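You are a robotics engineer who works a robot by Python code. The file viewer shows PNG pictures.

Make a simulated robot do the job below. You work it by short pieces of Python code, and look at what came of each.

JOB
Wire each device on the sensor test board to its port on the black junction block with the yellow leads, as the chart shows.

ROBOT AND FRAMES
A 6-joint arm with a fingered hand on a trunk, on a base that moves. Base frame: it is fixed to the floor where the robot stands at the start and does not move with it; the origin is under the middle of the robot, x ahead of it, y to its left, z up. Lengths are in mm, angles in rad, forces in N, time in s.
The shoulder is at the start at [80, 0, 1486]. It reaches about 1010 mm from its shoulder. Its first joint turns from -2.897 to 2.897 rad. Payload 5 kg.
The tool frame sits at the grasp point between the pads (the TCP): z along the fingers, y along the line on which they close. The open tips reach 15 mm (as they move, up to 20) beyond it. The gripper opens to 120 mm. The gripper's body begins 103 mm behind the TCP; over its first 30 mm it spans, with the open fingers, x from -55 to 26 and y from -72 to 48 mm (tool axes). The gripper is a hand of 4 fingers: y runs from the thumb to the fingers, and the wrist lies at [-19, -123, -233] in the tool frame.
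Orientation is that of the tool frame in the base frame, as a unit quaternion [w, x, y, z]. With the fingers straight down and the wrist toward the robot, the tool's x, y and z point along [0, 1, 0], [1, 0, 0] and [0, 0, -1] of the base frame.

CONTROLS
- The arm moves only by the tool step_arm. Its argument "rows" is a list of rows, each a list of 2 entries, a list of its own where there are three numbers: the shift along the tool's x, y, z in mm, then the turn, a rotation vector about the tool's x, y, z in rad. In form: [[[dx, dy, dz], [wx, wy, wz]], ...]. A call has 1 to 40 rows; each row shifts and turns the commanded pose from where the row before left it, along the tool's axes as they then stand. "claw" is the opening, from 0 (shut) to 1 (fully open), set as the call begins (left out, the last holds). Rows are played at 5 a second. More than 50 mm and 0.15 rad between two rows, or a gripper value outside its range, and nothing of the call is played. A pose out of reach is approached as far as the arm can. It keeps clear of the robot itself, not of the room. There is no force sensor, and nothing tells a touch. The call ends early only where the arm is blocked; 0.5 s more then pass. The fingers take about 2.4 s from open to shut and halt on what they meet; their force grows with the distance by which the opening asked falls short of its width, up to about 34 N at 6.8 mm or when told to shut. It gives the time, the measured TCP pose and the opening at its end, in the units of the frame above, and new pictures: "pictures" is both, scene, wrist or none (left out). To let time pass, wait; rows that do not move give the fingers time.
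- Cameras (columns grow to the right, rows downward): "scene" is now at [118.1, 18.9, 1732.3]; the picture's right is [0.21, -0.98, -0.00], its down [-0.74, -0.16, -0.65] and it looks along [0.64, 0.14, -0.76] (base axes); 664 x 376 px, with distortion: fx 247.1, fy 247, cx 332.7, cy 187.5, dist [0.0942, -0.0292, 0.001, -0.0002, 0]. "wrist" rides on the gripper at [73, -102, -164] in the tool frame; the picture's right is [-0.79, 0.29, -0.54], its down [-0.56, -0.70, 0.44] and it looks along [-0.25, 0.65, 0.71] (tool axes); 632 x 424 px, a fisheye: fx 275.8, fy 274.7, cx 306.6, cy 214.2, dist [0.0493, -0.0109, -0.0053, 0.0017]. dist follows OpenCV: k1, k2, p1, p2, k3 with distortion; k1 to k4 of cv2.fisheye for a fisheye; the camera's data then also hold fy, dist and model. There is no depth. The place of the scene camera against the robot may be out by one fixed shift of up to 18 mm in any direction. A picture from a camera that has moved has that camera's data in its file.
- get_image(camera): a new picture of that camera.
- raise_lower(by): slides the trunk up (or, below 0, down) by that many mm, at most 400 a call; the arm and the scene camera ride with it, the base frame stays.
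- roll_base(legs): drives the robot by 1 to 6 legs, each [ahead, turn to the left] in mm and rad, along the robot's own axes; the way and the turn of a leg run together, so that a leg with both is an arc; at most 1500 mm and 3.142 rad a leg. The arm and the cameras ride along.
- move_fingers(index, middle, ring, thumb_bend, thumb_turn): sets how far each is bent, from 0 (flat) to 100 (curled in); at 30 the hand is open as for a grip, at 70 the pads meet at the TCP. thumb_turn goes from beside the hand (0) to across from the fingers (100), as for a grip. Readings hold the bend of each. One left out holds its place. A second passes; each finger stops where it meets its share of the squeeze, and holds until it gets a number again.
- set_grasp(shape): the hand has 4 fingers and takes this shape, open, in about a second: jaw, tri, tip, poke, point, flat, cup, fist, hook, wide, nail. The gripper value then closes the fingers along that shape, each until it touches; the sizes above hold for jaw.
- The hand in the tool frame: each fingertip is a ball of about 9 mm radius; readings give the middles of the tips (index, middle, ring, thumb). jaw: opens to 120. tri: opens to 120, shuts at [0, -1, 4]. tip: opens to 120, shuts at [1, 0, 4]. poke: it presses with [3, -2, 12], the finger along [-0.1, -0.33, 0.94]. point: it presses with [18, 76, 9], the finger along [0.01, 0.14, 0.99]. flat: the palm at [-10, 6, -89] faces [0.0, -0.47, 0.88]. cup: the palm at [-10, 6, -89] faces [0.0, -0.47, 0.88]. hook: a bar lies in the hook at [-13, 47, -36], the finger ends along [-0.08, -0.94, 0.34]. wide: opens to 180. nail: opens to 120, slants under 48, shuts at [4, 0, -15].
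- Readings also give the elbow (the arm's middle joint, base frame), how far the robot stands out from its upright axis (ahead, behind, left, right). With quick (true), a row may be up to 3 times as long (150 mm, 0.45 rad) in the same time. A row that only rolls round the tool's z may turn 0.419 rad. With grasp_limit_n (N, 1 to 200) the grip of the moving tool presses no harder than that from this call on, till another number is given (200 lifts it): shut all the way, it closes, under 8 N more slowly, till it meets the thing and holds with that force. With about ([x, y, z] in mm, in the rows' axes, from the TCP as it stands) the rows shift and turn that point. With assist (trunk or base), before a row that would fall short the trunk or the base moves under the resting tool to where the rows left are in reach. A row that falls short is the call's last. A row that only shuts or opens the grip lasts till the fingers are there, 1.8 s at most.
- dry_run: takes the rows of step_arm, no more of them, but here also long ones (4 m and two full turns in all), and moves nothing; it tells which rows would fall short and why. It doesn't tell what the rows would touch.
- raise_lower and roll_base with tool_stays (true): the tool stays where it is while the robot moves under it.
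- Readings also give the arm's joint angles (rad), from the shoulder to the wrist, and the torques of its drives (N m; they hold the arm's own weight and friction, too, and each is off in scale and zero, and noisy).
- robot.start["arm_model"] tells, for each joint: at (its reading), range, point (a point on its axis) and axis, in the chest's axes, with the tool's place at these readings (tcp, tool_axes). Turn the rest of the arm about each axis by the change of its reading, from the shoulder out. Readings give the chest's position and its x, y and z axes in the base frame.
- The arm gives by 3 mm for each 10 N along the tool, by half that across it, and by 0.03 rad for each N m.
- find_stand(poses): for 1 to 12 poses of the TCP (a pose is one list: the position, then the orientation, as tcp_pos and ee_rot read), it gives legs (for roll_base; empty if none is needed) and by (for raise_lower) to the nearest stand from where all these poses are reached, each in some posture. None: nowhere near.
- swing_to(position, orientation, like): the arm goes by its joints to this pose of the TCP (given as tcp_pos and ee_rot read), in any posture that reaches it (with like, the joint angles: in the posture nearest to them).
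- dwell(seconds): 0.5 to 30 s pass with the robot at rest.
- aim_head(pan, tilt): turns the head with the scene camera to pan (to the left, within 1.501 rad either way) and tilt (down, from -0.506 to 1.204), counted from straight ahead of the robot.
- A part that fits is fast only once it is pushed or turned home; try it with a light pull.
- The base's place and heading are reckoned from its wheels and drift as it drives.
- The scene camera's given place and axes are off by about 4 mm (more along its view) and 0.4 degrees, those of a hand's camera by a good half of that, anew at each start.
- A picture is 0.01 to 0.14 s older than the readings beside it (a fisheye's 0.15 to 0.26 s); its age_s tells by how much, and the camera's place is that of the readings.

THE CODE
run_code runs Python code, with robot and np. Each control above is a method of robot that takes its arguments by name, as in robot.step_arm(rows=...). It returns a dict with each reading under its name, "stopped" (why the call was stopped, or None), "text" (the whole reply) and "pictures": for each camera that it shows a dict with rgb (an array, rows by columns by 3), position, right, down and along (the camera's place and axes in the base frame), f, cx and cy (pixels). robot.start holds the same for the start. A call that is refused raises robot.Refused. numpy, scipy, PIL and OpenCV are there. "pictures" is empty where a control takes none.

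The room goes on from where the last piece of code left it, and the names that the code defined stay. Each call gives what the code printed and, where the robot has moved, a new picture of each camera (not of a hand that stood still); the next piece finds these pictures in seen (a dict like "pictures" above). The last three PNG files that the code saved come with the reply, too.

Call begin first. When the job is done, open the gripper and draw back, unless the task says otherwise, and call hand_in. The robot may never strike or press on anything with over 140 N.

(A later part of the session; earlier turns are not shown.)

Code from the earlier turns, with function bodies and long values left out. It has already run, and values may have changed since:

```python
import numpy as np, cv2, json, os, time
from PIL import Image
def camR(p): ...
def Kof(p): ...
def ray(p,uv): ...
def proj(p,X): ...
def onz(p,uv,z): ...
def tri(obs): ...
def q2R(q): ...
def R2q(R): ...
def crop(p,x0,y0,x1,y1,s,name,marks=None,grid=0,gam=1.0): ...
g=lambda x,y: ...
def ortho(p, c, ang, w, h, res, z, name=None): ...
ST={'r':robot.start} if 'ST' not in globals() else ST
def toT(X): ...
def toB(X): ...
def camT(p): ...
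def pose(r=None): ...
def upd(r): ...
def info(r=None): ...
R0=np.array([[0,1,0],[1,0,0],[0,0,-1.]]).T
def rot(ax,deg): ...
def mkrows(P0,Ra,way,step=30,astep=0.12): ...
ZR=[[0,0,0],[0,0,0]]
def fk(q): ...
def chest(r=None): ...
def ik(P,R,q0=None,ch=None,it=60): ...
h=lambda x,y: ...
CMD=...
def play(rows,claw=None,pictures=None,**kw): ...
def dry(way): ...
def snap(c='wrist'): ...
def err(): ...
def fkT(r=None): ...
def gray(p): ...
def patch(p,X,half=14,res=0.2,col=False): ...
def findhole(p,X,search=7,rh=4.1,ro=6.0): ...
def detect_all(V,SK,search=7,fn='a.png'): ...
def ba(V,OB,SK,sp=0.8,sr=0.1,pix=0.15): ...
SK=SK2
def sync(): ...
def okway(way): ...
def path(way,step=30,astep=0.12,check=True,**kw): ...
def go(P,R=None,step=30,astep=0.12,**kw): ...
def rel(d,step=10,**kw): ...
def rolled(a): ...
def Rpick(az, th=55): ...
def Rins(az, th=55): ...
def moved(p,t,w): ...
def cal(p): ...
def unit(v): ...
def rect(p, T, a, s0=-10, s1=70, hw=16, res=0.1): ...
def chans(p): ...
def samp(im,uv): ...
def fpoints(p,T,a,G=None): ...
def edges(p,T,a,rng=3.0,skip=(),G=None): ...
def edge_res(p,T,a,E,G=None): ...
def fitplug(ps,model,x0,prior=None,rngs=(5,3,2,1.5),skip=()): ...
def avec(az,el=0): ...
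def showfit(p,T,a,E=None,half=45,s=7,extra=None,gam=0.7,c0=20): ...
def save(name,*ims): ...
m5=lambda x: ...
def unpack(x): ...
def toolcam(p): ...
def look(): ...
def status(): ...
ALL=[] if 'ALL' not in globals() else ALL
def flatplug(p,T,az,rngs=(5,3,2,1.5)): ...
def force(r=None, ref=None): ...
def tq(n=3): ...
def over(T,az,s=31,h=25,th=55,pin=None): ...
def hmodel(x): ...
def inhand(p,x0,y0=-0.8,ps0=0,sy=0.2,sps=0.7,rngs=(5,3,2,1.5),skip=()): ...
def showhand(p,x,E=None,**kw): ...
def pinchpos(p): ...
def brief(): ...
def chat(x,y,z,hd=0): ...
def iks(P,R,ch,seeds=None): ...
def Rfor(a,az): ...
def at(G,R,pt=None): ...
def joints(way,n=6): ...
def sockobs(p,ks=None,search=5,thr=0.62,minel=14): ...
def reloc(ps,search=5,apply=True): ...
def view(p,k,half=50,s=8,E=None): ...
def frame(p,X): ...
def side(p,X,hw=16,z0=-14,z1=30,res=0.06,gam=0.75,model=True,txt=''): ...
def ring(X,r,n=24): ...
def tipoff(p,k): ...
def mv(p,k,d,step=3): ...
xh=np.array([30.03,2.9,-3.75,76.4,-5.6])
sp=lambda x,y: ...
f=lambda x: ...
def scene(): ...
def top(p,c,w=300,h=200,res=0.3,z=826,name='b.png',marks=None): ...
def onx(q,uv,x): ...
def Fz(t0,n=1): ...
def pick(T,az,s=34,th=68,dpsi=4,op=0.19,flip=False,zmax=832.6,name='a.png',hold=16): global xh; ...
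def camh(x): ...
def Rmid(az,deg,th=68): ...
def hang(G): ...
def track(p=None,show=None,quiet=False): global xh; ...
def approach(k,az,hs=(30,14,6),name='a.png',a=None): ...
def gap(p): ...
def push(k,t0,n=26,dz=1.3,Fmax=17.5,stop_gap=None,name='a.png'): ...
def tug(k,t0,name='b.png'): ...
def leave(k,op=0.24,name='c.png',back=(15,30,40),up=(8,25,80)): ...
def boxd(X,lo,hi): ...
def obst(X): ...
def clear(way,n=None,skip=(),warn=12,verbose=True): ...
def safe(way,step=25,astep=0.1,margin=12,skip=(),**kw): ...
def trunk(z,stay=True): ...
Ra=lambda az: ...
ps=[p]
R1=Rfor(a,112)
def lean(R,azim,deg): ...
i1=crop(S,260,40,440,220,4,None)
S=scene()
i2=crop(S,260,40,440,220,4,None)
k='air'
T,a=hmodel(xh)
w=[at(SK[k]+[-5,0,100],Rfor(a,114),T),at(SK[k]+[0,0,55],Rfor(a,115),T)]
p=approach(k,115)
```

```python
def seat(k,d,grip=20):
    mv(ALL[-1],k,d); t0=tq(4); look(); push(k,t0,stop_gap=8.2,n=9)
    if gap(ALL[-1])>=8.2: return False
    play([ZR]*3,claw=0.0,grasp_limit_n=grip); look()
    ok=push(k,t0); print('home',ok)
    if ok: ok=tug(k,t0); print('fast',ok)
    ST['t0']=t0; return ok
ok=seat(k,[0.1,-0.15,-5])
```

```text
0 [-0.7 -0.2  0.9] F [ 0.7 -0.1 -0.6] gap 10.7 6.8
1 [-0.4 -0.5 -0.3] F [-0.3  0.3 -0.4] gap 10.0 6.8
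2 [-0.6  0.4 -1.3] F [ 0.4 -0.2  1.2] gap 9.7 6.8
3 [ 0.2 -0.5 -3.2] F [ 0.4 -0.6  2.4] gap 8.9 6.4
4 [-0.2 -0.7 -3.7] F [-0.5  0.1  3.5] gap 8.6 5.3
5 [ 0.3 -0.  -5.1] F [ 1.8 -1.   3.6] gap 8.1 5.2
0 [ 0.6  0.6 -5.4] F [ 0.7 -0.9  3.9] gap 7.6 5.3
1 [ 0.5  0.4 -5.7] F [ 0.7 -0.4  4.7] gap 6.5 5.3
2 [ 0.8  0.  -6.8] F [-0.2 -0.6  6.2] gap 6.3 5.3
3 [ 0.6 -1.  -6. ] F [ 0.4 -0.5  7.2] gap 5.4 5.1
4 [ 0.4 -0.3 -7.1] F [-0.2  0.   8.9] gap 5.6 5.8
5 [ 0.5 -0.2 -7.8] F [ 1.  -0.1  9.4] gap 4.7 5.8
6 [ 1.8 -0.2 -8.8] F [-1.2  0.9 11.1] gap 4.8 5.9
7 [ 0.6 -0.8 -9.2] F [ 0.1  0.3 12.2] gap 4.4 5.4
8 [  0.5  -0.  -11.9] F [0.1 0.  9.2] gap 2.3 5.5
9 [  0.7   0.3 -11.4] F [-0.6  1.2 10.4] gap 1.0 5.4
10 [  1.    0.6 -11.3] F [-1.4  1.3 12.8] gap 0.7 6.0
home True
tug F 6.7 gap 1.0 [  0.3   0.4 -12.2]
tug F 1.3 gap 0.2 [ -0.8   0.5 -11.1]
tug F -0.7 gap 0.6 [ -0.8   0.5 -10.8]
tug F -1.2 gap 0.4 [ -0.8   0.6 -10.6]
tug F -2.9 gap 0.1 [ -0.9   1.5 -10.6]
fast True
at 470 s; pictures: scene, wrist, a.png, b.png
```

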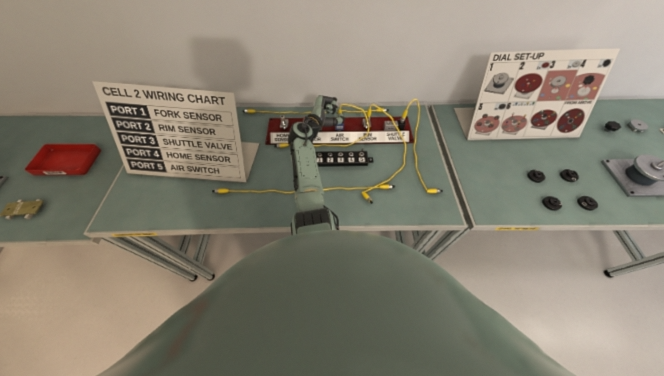

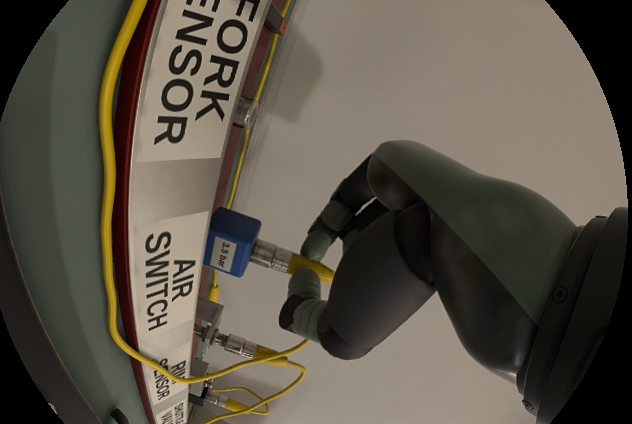

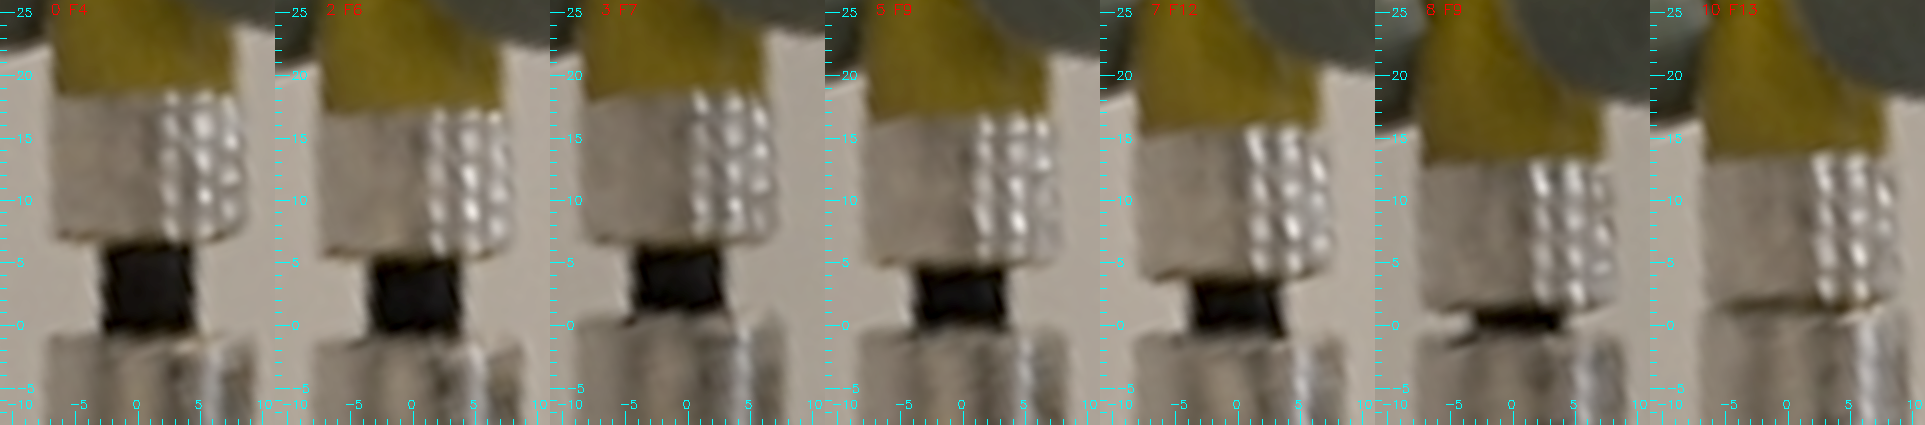

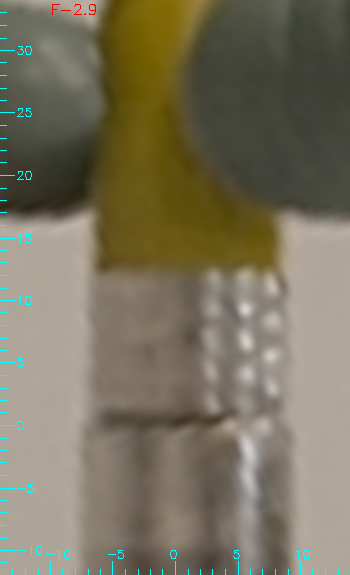

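```python
leave(k); trunk(1486)
w=[at((760,60,1060),Rmid(105,60)),at((750,130,1000),Rmid(95,15)),at((740,150,930),Rpick(90,68))]
safe(w); p=look(); _=top(p,(750,200),w=300,h=220,res=0.3)
```

```text
trunk 1483.4
  q [-0.25  0.49  0.    1.5  -0.54 -1.27 -0.27] e 0.0 elbow z 1142
  q [-0.12  0.49  0.    1.4   0.08 -1.24  0.08] e 0.0 elbow z 1141
  q [-0.09  0.42  0.    1.25  0.3  -0.99  0.14] e 0.0 elbow z 1127
  clearance {}
at 483 s; pictures: scene, wrist, c.png, b.png
```

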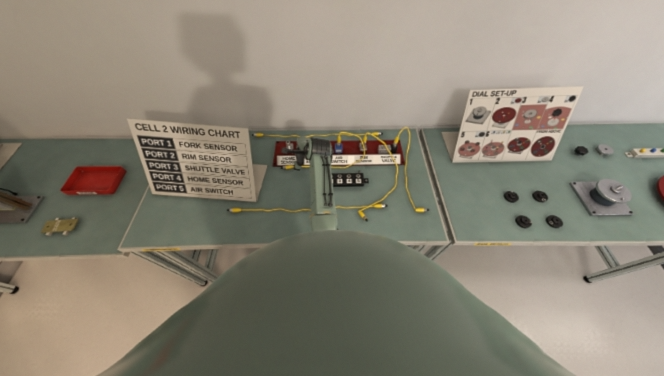

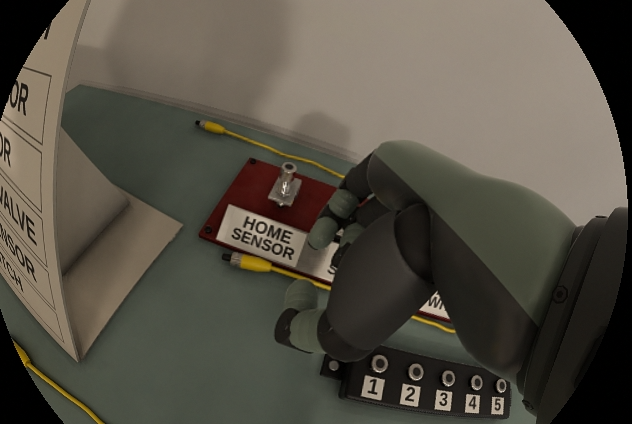

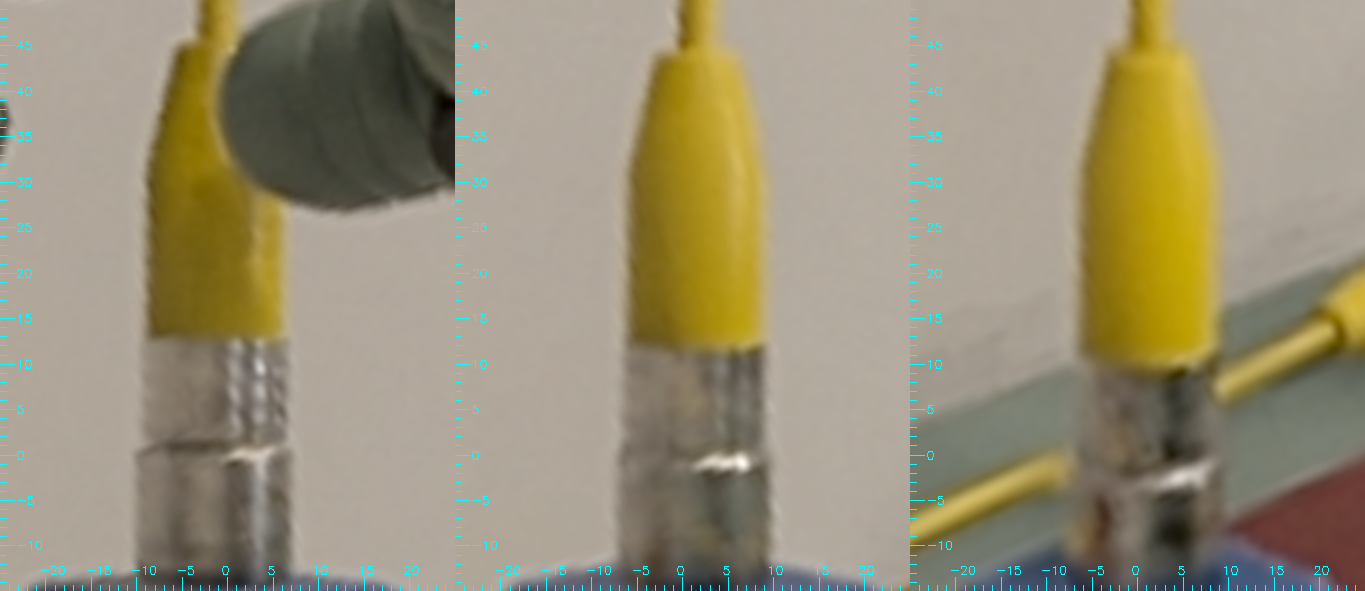

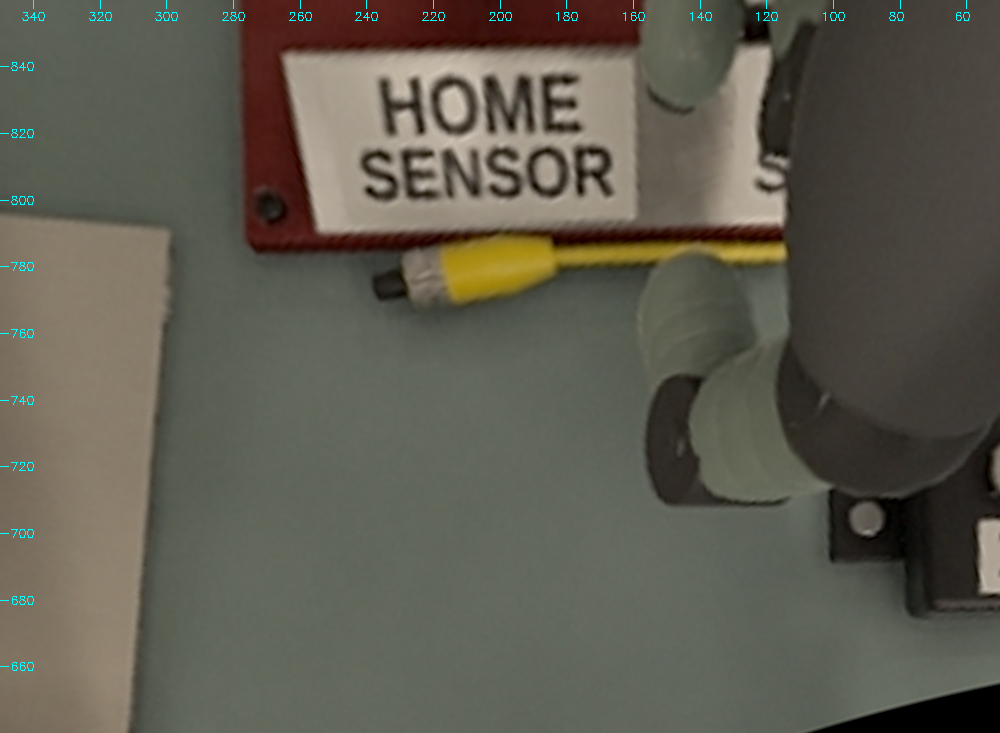

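```python
T,a,az,E,q=flatplug(p,(772,237),98); print(T,az,q)
rel([-20,0,30],step=15)
r=upd(robot.set_grasp(shape='poke')); print(r['fingertips'],r['bend'],r['opening'])
Rk=rot('y',-20)@R0; print(Rk@np.array([-0.1,-0.33,0.94]))
FT=np.array(r['fingertips'][0])
w=[at((770,195,900),Rk,FT)]; safe(w,step=15); p=look()
crop(p,200,130,460,380,4,'a.png',marks=[proj(p,p['P']+p['R']@np.array(t)) for t in r['fingertips']],gam=0.7)
```

```text
[771.851 236.528 829.6  ] 99.46298887025151 (84, 0.1)
[[3.2, 3.0, 4.7], [-12.6, -4.0, -50.7], [-32.9, -8.5, -58.0], [17.0, -0.1, -42.1]] [70.0, 90.0, 91.0, 100.0, 89.0] 0.0
[ 0.011 -0.1   -0.996]
  q [-0.34  0.36  0.    1.21 -0.47 -0.66  0.57] e 0.001 elbow z 1116
  clearance {}
at 487 s; pictures: scene, wrist, a.png
```

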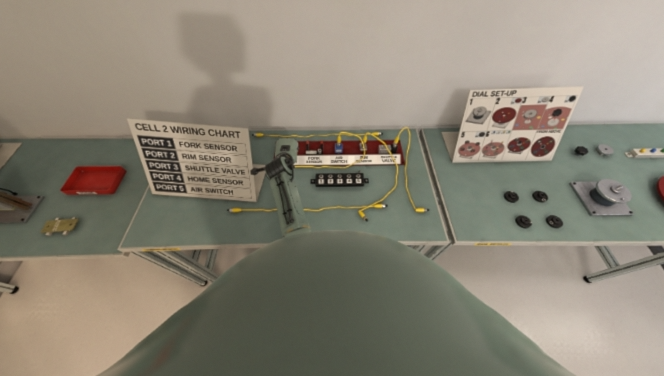

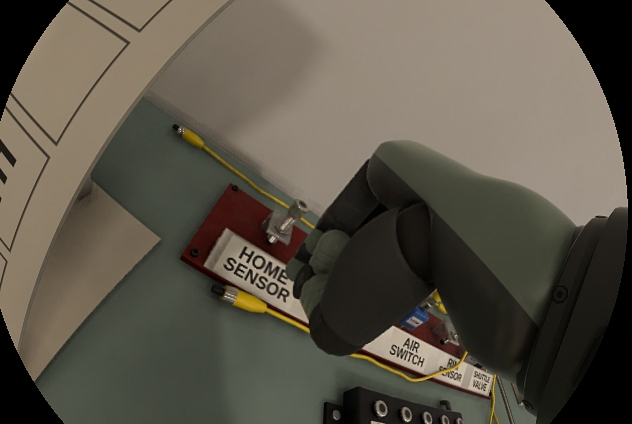

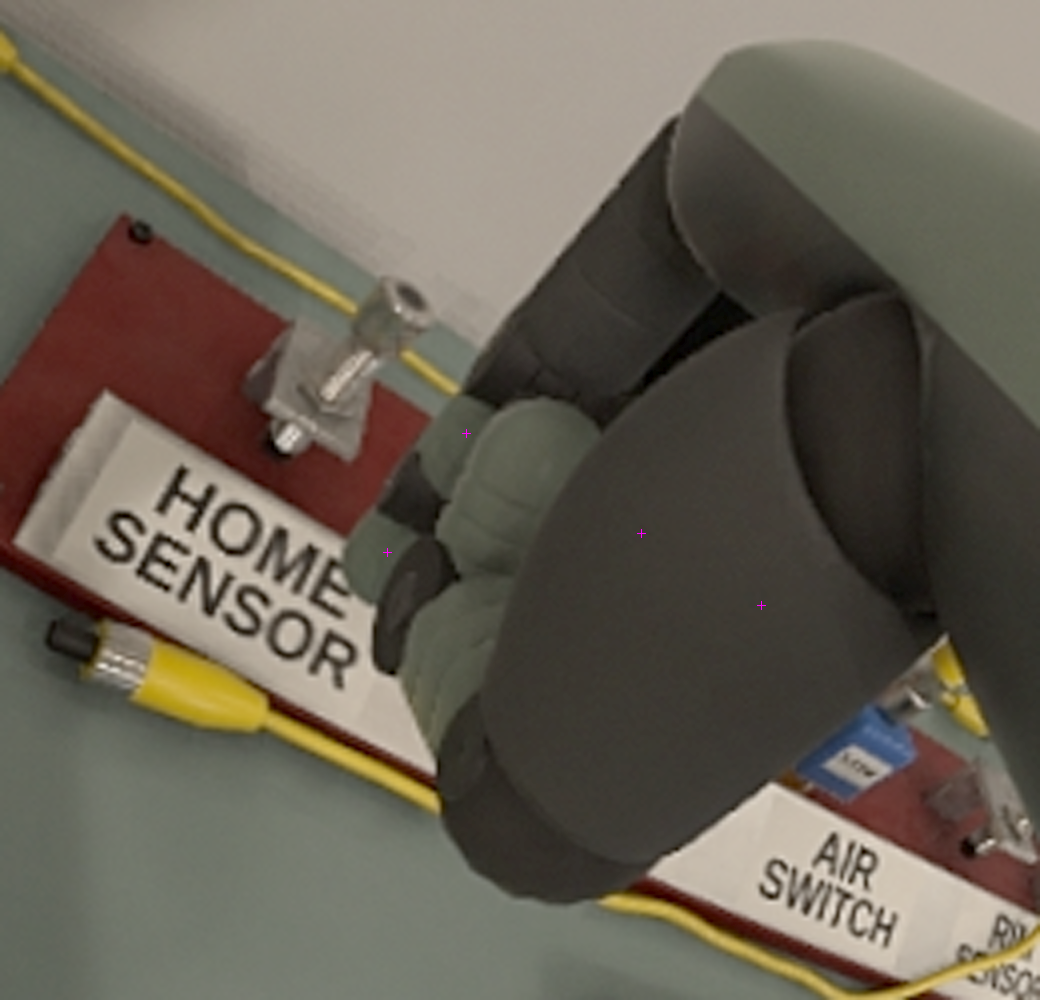

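```python
def ft(p,pt): return p['P']+p['R']@pt
go(*at((787,203,858),CMD[1],FT),step=10); p=look(); e_=ft(p,FT)-np.array([787,203,858]); print(e_); t0=tq(2)
for z in (848,845,843):
    go(*at(np.array([787.5,203,z])-e_,CMD[1],FT),step=4,check=False); F=force(ref=t0); print(z,F)
    if F[2]>2: break
ims=[crop(look(),200,170,400,370,3,None,gam=0.7)]
for G in [(778,203,z-1.5),(768,203,838),(755,203,835.5)]:
    go(*at(np.array(G)-e_,CMD[1],FT),step=3,check=False); F=force(ref=t0); print(G,F)
    if np.linalg.norm(F)>6: break
ims.append(crop(look(),200,170,400,370,3,None,gam=0.7)); save('a.png',*ims)
```

```text
[-2.522 -0.612  0.56 ]
848 [-3.098 -1.043  2.565]
(778, 203, 846.5) [-1.802 -0.562  1.223]
(768, 203, 838) [4.251 0.448 2.919]
(755, 203, 835.5) [-1.135  0.135  1.673]
at 494 s; pictures: scene, wrist, a.png
```

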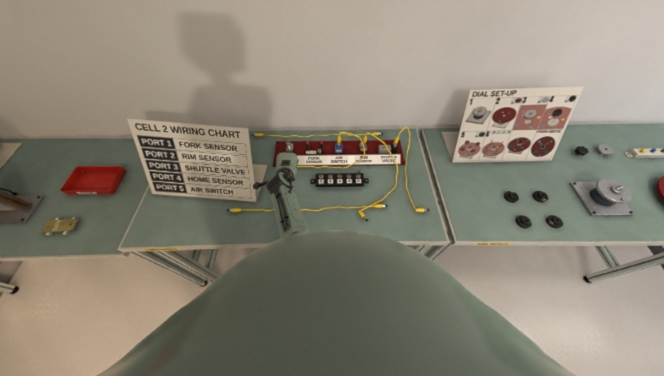

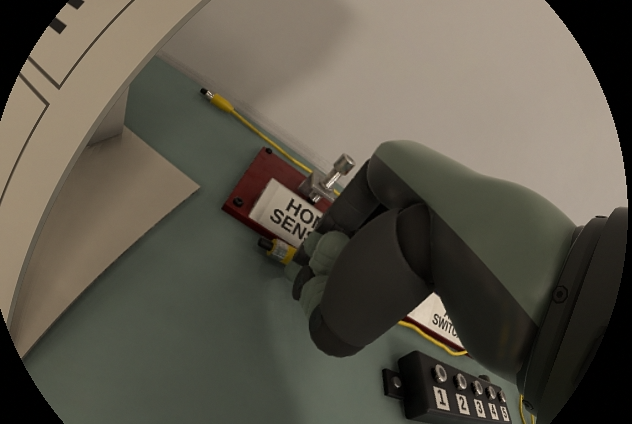

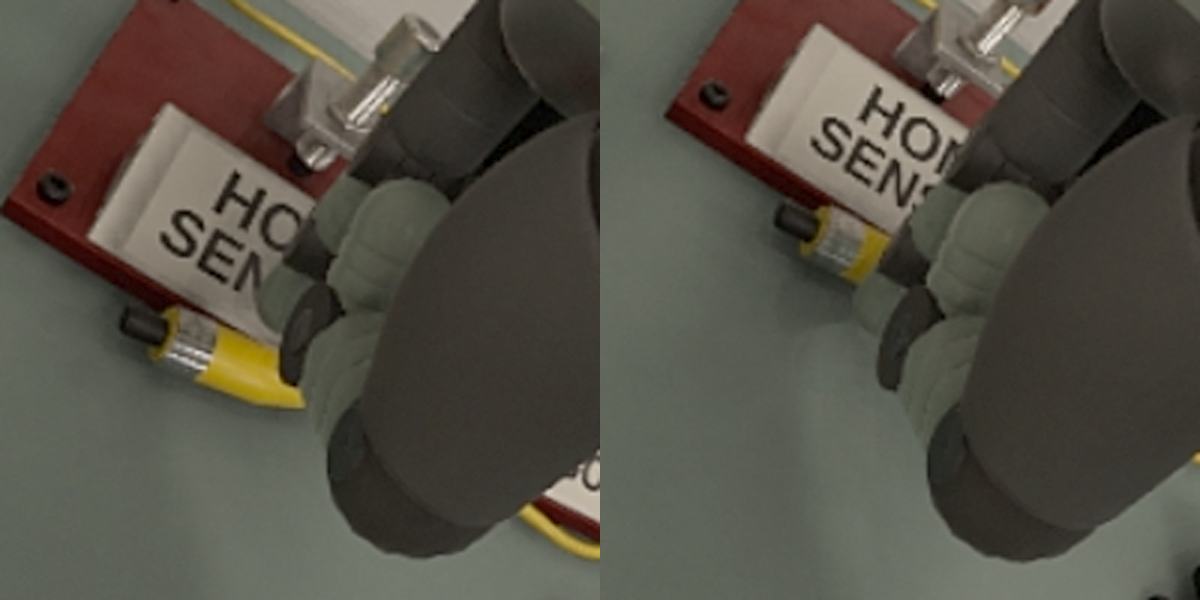

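```python
def ftgo(G,step=4): go(*at(np.array(G,float)-e_,CMD[1],FT),step=step,check=False)
ftgo((755,203,858),8); p=look(); T,a,az,E,q=flatplug(p,T,az); print(T,az,q)
xa=(T-30*avec(az))[0]; ya=(T-30*avec(az))[1]
ftgo((xa+5,ya,856),8); t0=tq(3); z=852
for i in range(7):
    ftgo((xa+5,ya,z)); F=Fz(t0,2); print(z,F,ft(look(),FT))
    if F[2]>2.2: break
    z-=1.3
ims=[crop(look(),200,170,400,370,3,None,gam=0.7)]
for dx in (-4,-10,-17):
    ftgo((xa+5+dx,ya,z),2.5); print(force(ref=t0))
ims.append(crop(look(),200,170,400,370,3,None,gam=0.7))
ftgo((xa+5+dx,ya,z+15),6); p=look(); ims.append(crop(p,200,170,400,370,3,None,gam=0.7)); save('a.png',*ims)
T,a,az,E,q=flatplug(p,T-[6,0,0],az,rngs=(9,6,3,2)); print(T,az,q)
```

```text
[769.37  234.617 829.6  ] 99.30013122271835 (51, 0.19)
852 [-0.223 -0.257 -0.206] [780.134 204.57  850.698]
850.7 [-0.699 -0.081  0.44 ] [779.542 205.815 850.299]
849.4000000000001 [-0.003 -0.056 -0.429] [780.336 205.378 849.643]
848.1000000000001 [-0.387 -0.058  0.052] [781.002 206.372 847.935]
846.8000000000002 [ 0.208  0.123 -0.601] [779.834 204.437 847.803]
845.5000000000002 [-0.739 -0.094  0.445] [779.333 205.106 846.148]
844.2000000000003 [-0.636 -0.161  0.227] [780.672 204.88  844.548]
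[ 3.697  0.634 -2.315]
[1.314 0.029 0.387]
[-0.577 -0.175  0.354]
[772.975 236.364 829.6  ] 96.5527254772576 (55, 0.17)
at 509 s; pictures: scene, wrist, a.png
```

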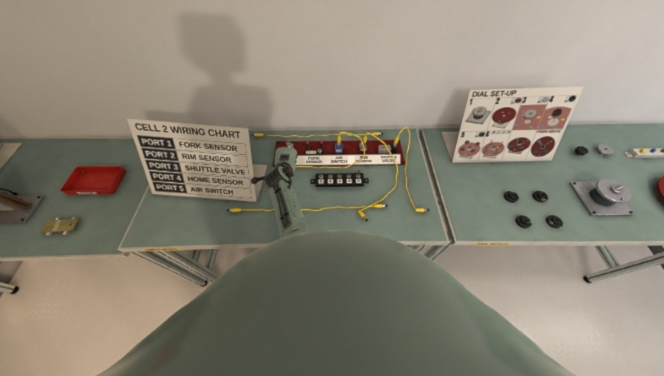

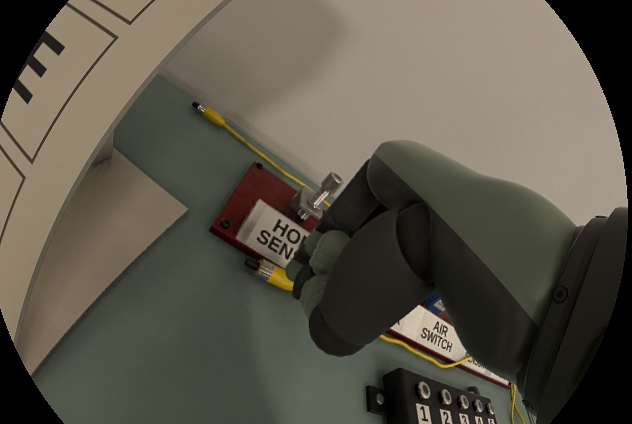

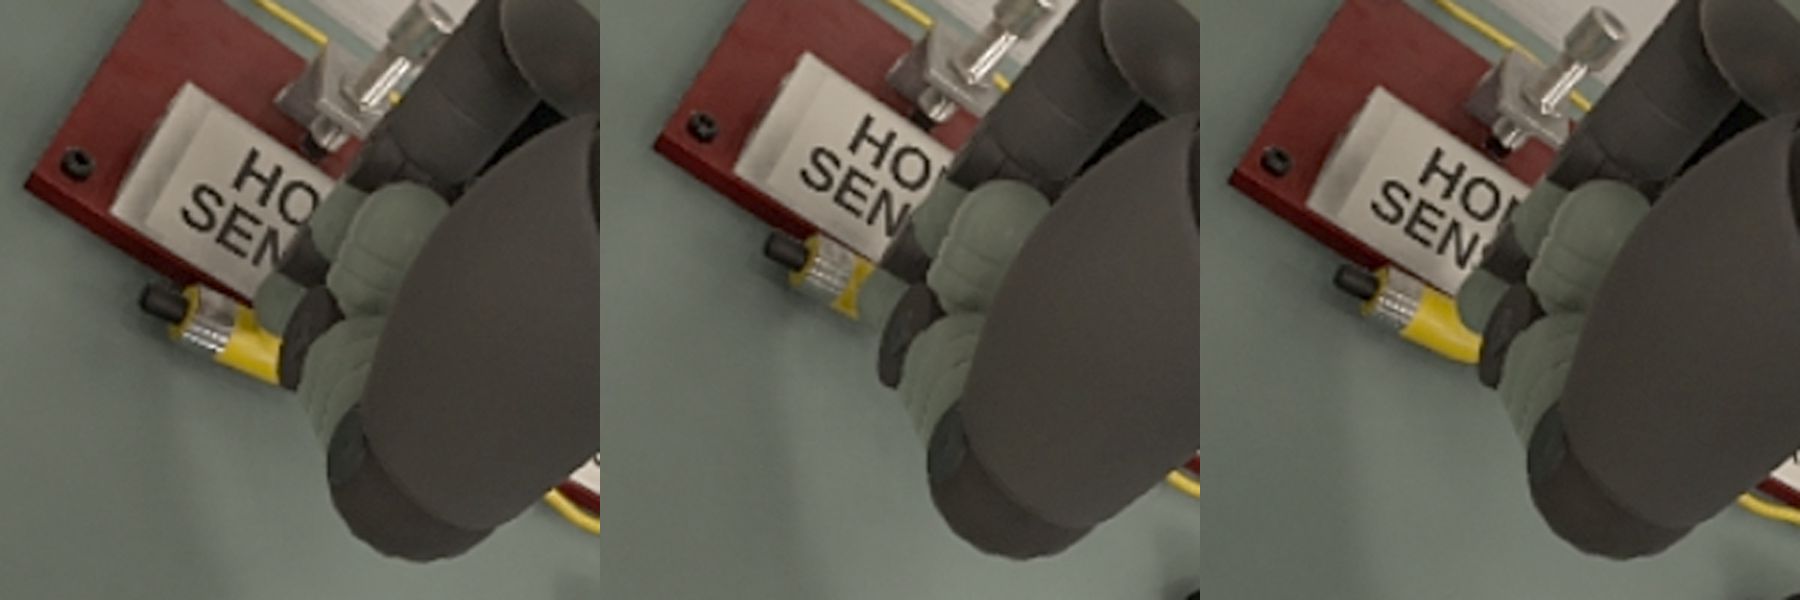

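```python
xa=(T-28*avec(az))[0]; ya=(T-28*avec(az))[1]; print(xa,ya)
ftgo((xa+8,ya,858),8); ftgo((xa+8,ya,852),4); t0=tq(3); z=847
for i in range(9):
    ftgo((xa+8,ya,z)); F=Fz(t0,2); print(z,F,ft(look(),FT))
    if F[2]>2.0: break
    z-=1.5
ims=[crop(look(),200,170,400,370,3,None,gam=0.7)]
for dx,zz in ((-6,z),(-11,min(z,837)),(-18,834),(-30,833.5)):
    ftgo((xa+8+dx,ya,zz),2.5); print(force(ref=t0),ft(look(),FT))
    if dx in (-11,-30): ims.append(crop(ALL[-1],200,170,400,370,3,None,gam=0.7))
save('a.png',*ims)
```

```text
776.1702408907288 208.5466158457071
847 [ 0.163  0.035 -0.193] [786.037 208.233 847.349]
845.5 [-0.746 -0.006  0.124] [786.119 208.593 846.13 ]
844.0 [-0.174  0.241 -0.214] [785.744 208.767 844.21 ]
842.5 [-0.135  0.103 -0.008] [786.39  209.408 842.013]
841.0 [ 3.532  0.762 -0.798] [784.874 208.222 841.266]
839.5 [4.455 1.309 0.27 ] [786.348 208.832 840.532]
838.0 [5.563 1.458 0.236] [785.729 209.179 840.048]
836.5 [6.469 1.543 2.021] [785.932 208.521 839.755]
[7.861 1.923 1.389] [780.247 209.297 840.596]
[5.257 0.864 3.064] [775.693 209.852 841.002]
[9.224 1.975 3.878] [767.472 208.974 840.513]
[12.461  2.584  3.809] [757.717 208.953 841.674]
at 526 s; pictures: scene, wrist, a.png
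```

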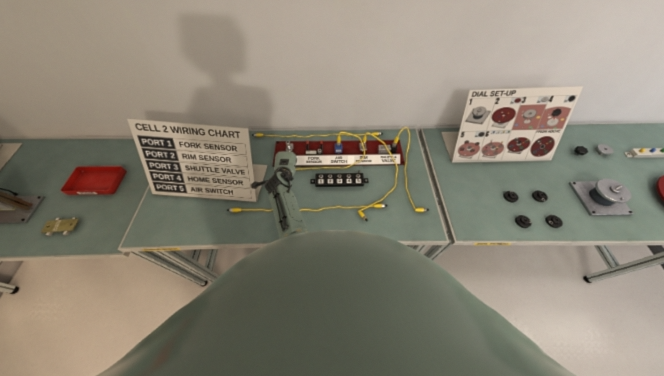

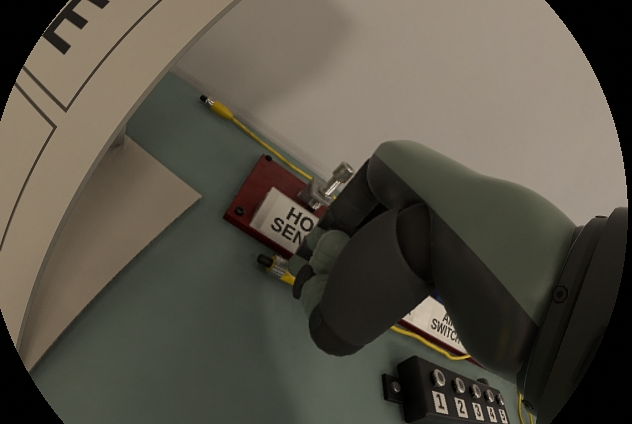

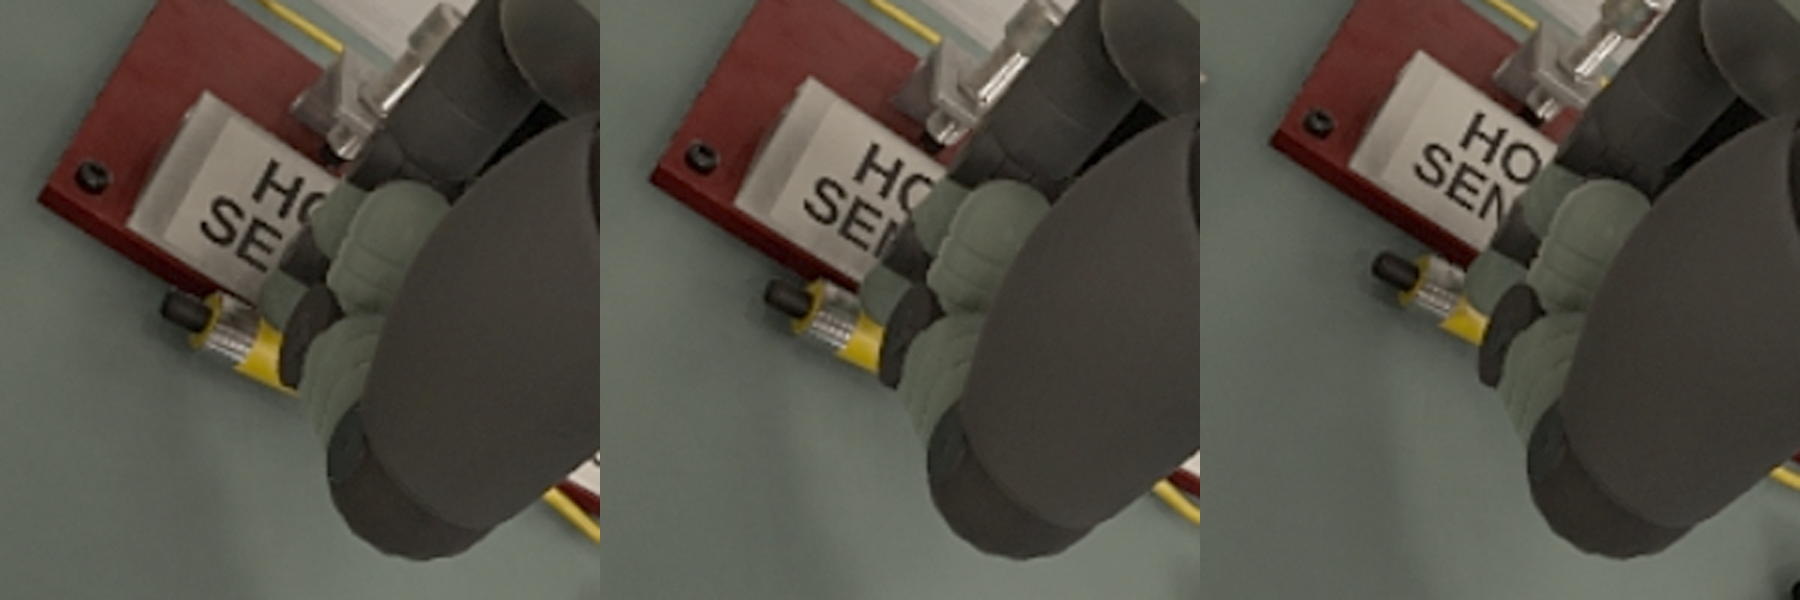

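```python
ftgo((762,ya,842),3); ftgo((762,ya,856),5); p=look(); 
T,a,az,E,q=flatplug(p,T-[15,0,0],az,rngs=(12,8,5,3,2)); print(T,az,q); save('a.png',showfit(p,T,a,E,half=70,s=5))
```

```text
[773.297 235.149 829.6  ] 94.11178342966006 (49, 0.16)
at 529 s; pictures: scene, wrist, a.png
```

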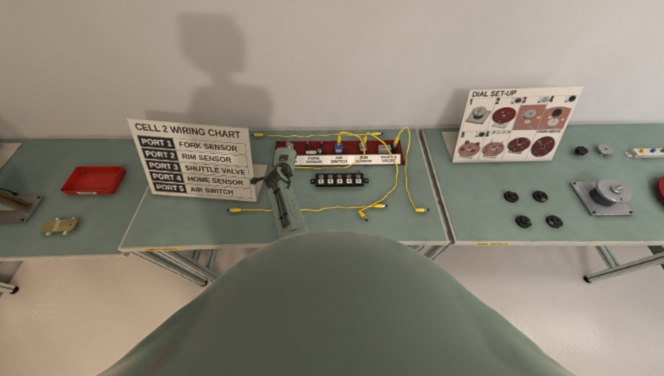

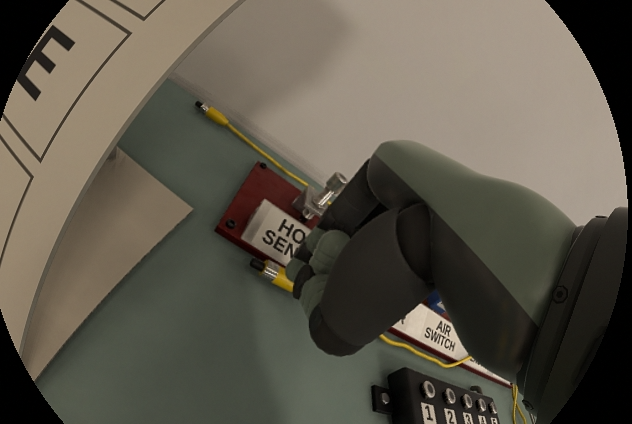

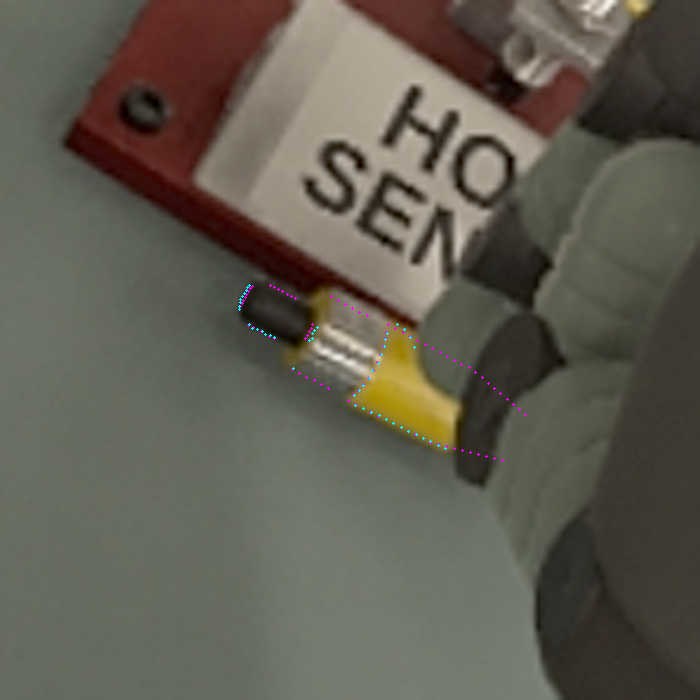

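```python
xa=(T-32*avec(az))[0]; ya=(T-32*avec(az))[1]; print(xa,ya)
ftgo((xa+8.5,ya,858),8); ftgo((xa+8.5,ya,850),4); t0=tq(2); ftgo((xa+8.5,ya,838),3); ims=[]
for dx,zz in ((-8,837),(-20,835.5),(-40,835.5),(-65,835.5),(-90,835.5)):
    ftgo((xa+8+dx,ya+dx*0.12,zz),3); F=force(ref=t0); print(F,ft(look(),FT))
    if dx in (-20,-65,-90): ims.append(crop(ALL[-1],200,170,480,400,2,None,gam=0.7))
    if np.linalg.norm(F)>20: break
save('a.png',*ims)
```

```text
775.5918068423531 203.23134093495383
[10.428  3.335  0.508] [778.9   202.696 840.064]
[9.519 1.959 3.54 ] [763.343 201.304 840.813]
[ 5.577  1.018 -2.541] [743.324 198.945 835.518]
[ 6.32   1.67  -2.645] [719.738 196.31  834.873]
[ 8.353  2.298 -4.027] [694.25  193.32  836.574]
at 544 s; pictures: scene, wrist, a.png
```

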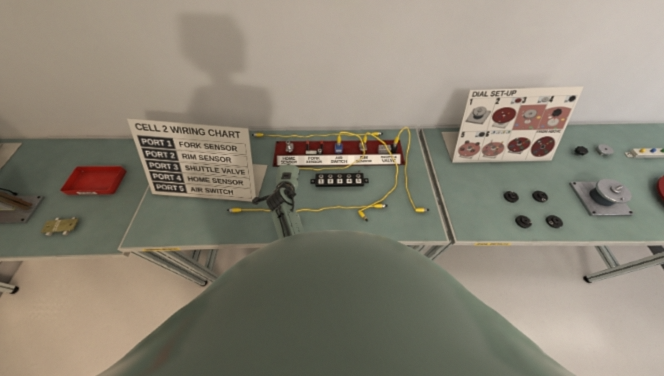

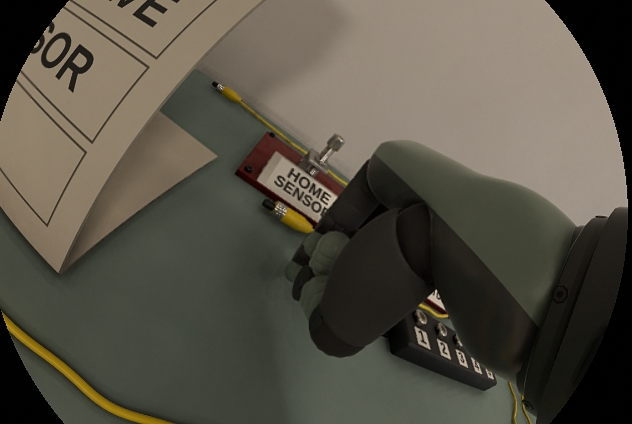

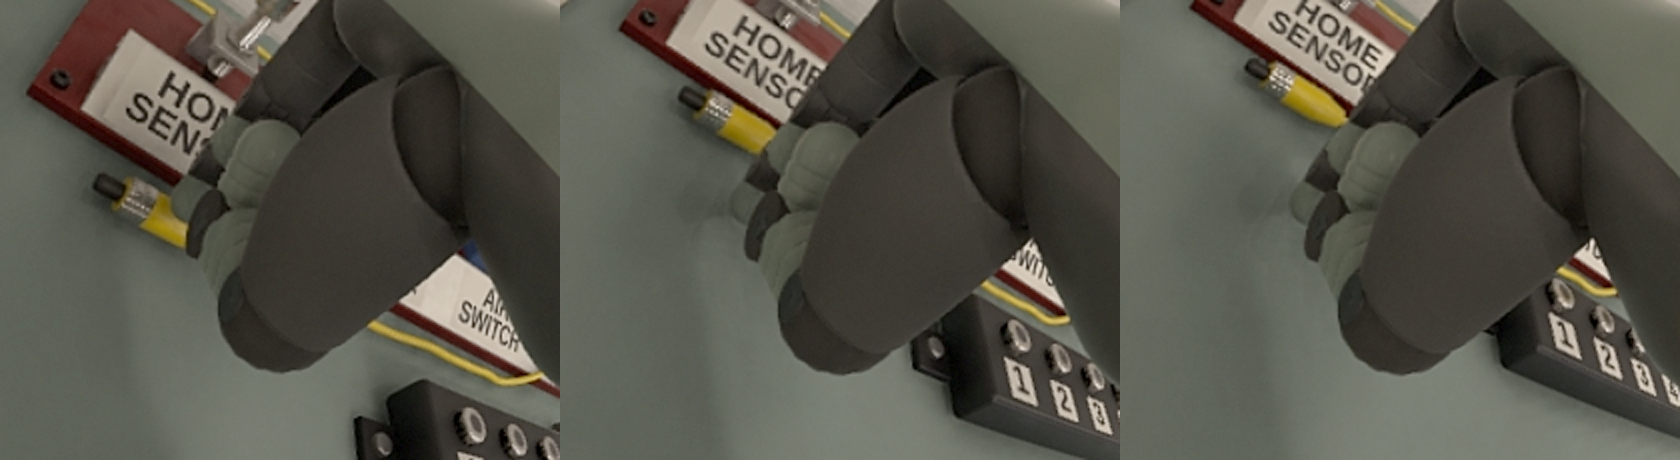

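```python
rel([0,0,30],step=10)
w=[at((760,20,940),R0,FT)]; safe(w,step=20); p=look(); _=top(p,(770,90),w=380,h=160,res=0.28,z=825.5)
w=[at((800,60,960),rot('y',15)@R0,FT)]; safe(w,step=20); p2=look(); _=top(p2,(770,90),w=380,h=160,res=0.28,z=825.5,name='a.png')
```

```text
q [ 0.    0.46  0.    1.34  0.   -1.16 -0.  ] e 0.0 elbow z 1136
  clearance {'table': (55.5, 'thumbIP', 0), 'air': (59.4, 'ipip', 0)}
  q [-0.06  0.8   0.    0.86 -0.02 -1.28  0.06] e 0.0 elbow z 1228
  clearance {'air': (56.3, 'rpip', 0)}
at 548 s; pictures: scene, wrist, b.png, a.png
```

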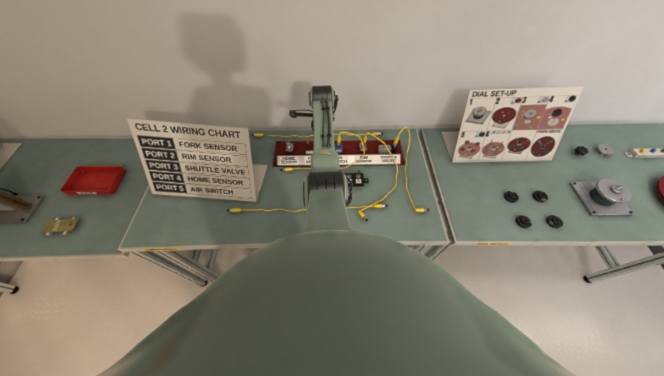

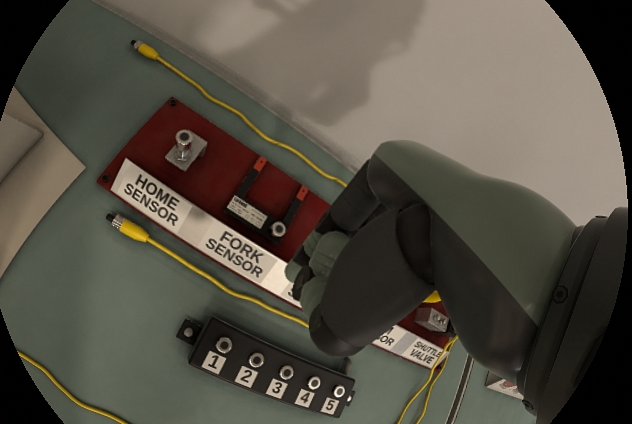

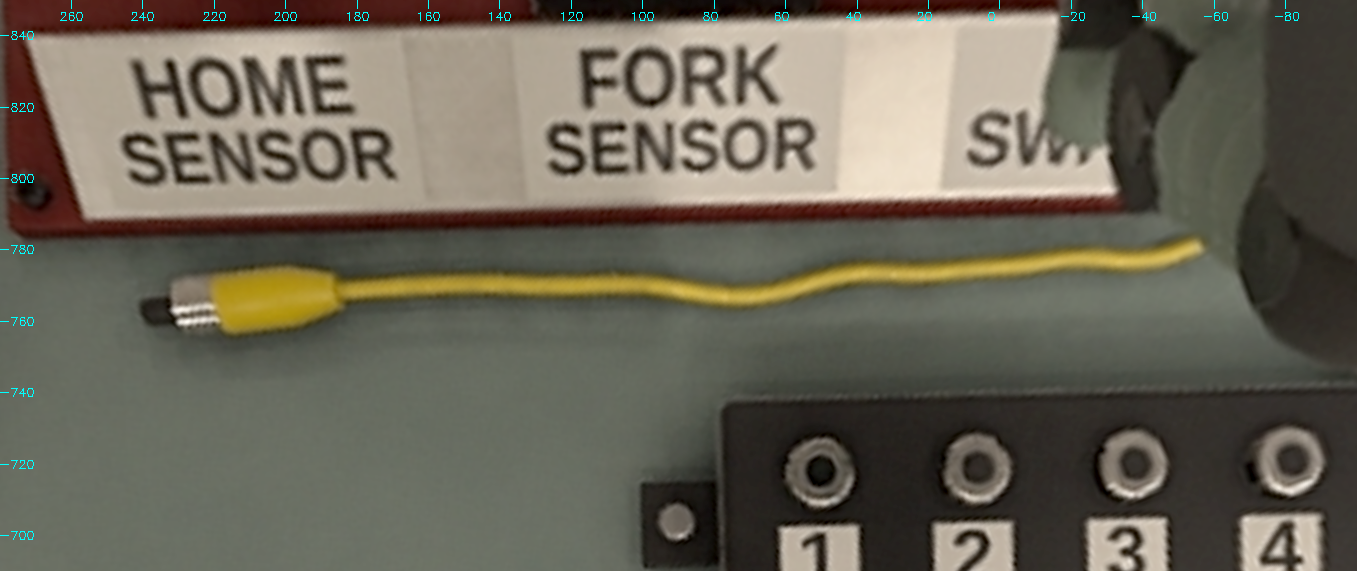

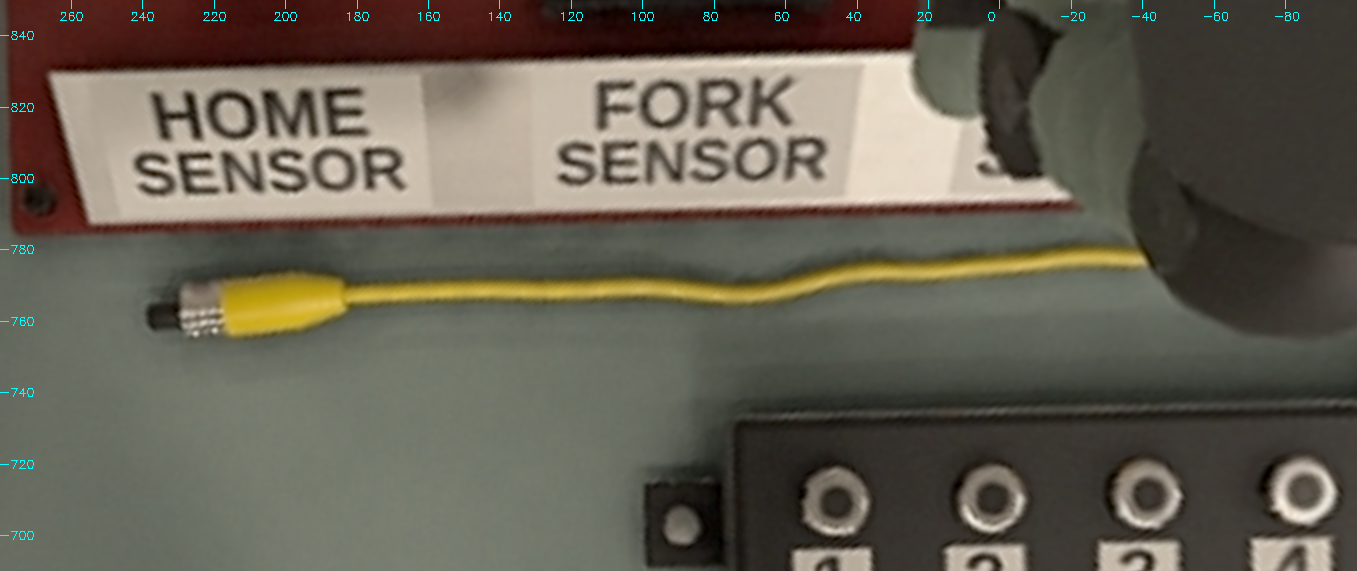

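```python
w=[at((778,190,900),Rk,FT),at((778,196,856),Rk,FT)]; safe(w,step=20,margin=5); p=look(); e_=ft(p,FT)-np.array([778,196,856]); print(e_)
ftgo((778.5,196,846),4); t0=tq(2); ftgo((778.5,196,838),2); print(force(ref=t0)); ftgo((777,196,834),2); print(force(ref=t0),ft(look(),FT)); ims=[crop(ALL[-1],200,170,480,400,2,None,gam=0.7)]
for x_,y_ in ((755,194),(715,186),(665,170)):
    ftgo((x_,y_,834),4); F=force(ref=t0); print(F,ft(look(),FT)); ims.append(crop(ALL[-1],200,170,480,400,2,None,gam=0.7))
    if np.linalg.norm(F)>16: break
save('a.png',*ims[:4])
```

```text
q [-0.32  0.38  0.    1.19 -0.46 -0.65  0.56] e 0.001 elbow z 1120
  q [-0.33  0.41  0.    1.   -0.59 -0.52  0.71] e 0.0 elbow z 1127
  clearance {'home': (28.6, 'ipip', 1), 'table': (34.6, 'thumbIP', 1), 'strip': (43.6, 'ipip', 1), 'chart': (52.0, 'bracket', 1)}
[-1.607 -0.838  2.808]
[ 4.616  1.059 -0.907]
[ 8.411  1.808 -0.623] [778.459 198.183 835.86 ]
[11.959  0.775  3.087] [759.065 195.323 840.675]
[ 4.004  1.444 -1.632] [715.657 188.239 833.131]
[13.076  3.12  -7.33 ] [665.03  171.604 831.198]
at 563 s; pictures: scene, wrist
```

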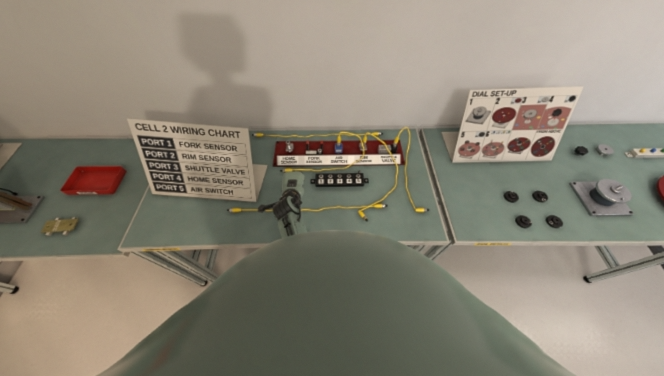

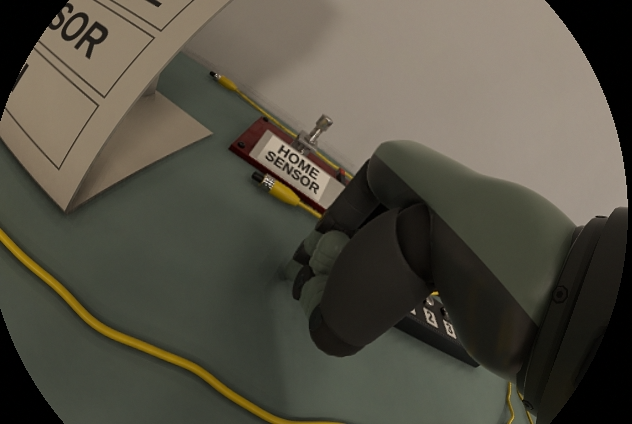

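```python
rel([0,0,35],step=10)
w=[at((745,130,910),R0,FT)]; safe(w,step=20); p=look(); _=top(p,(750,170),w=260,h=160,res=0.25,z=829)
```

```text
q [-0.2   0.44  0.    1.29 -0.13 -1.1   0.22] e 0.0 elbow z 1131
  clearance {}
at 566 s; pictures: scene, wrist, b.png
```

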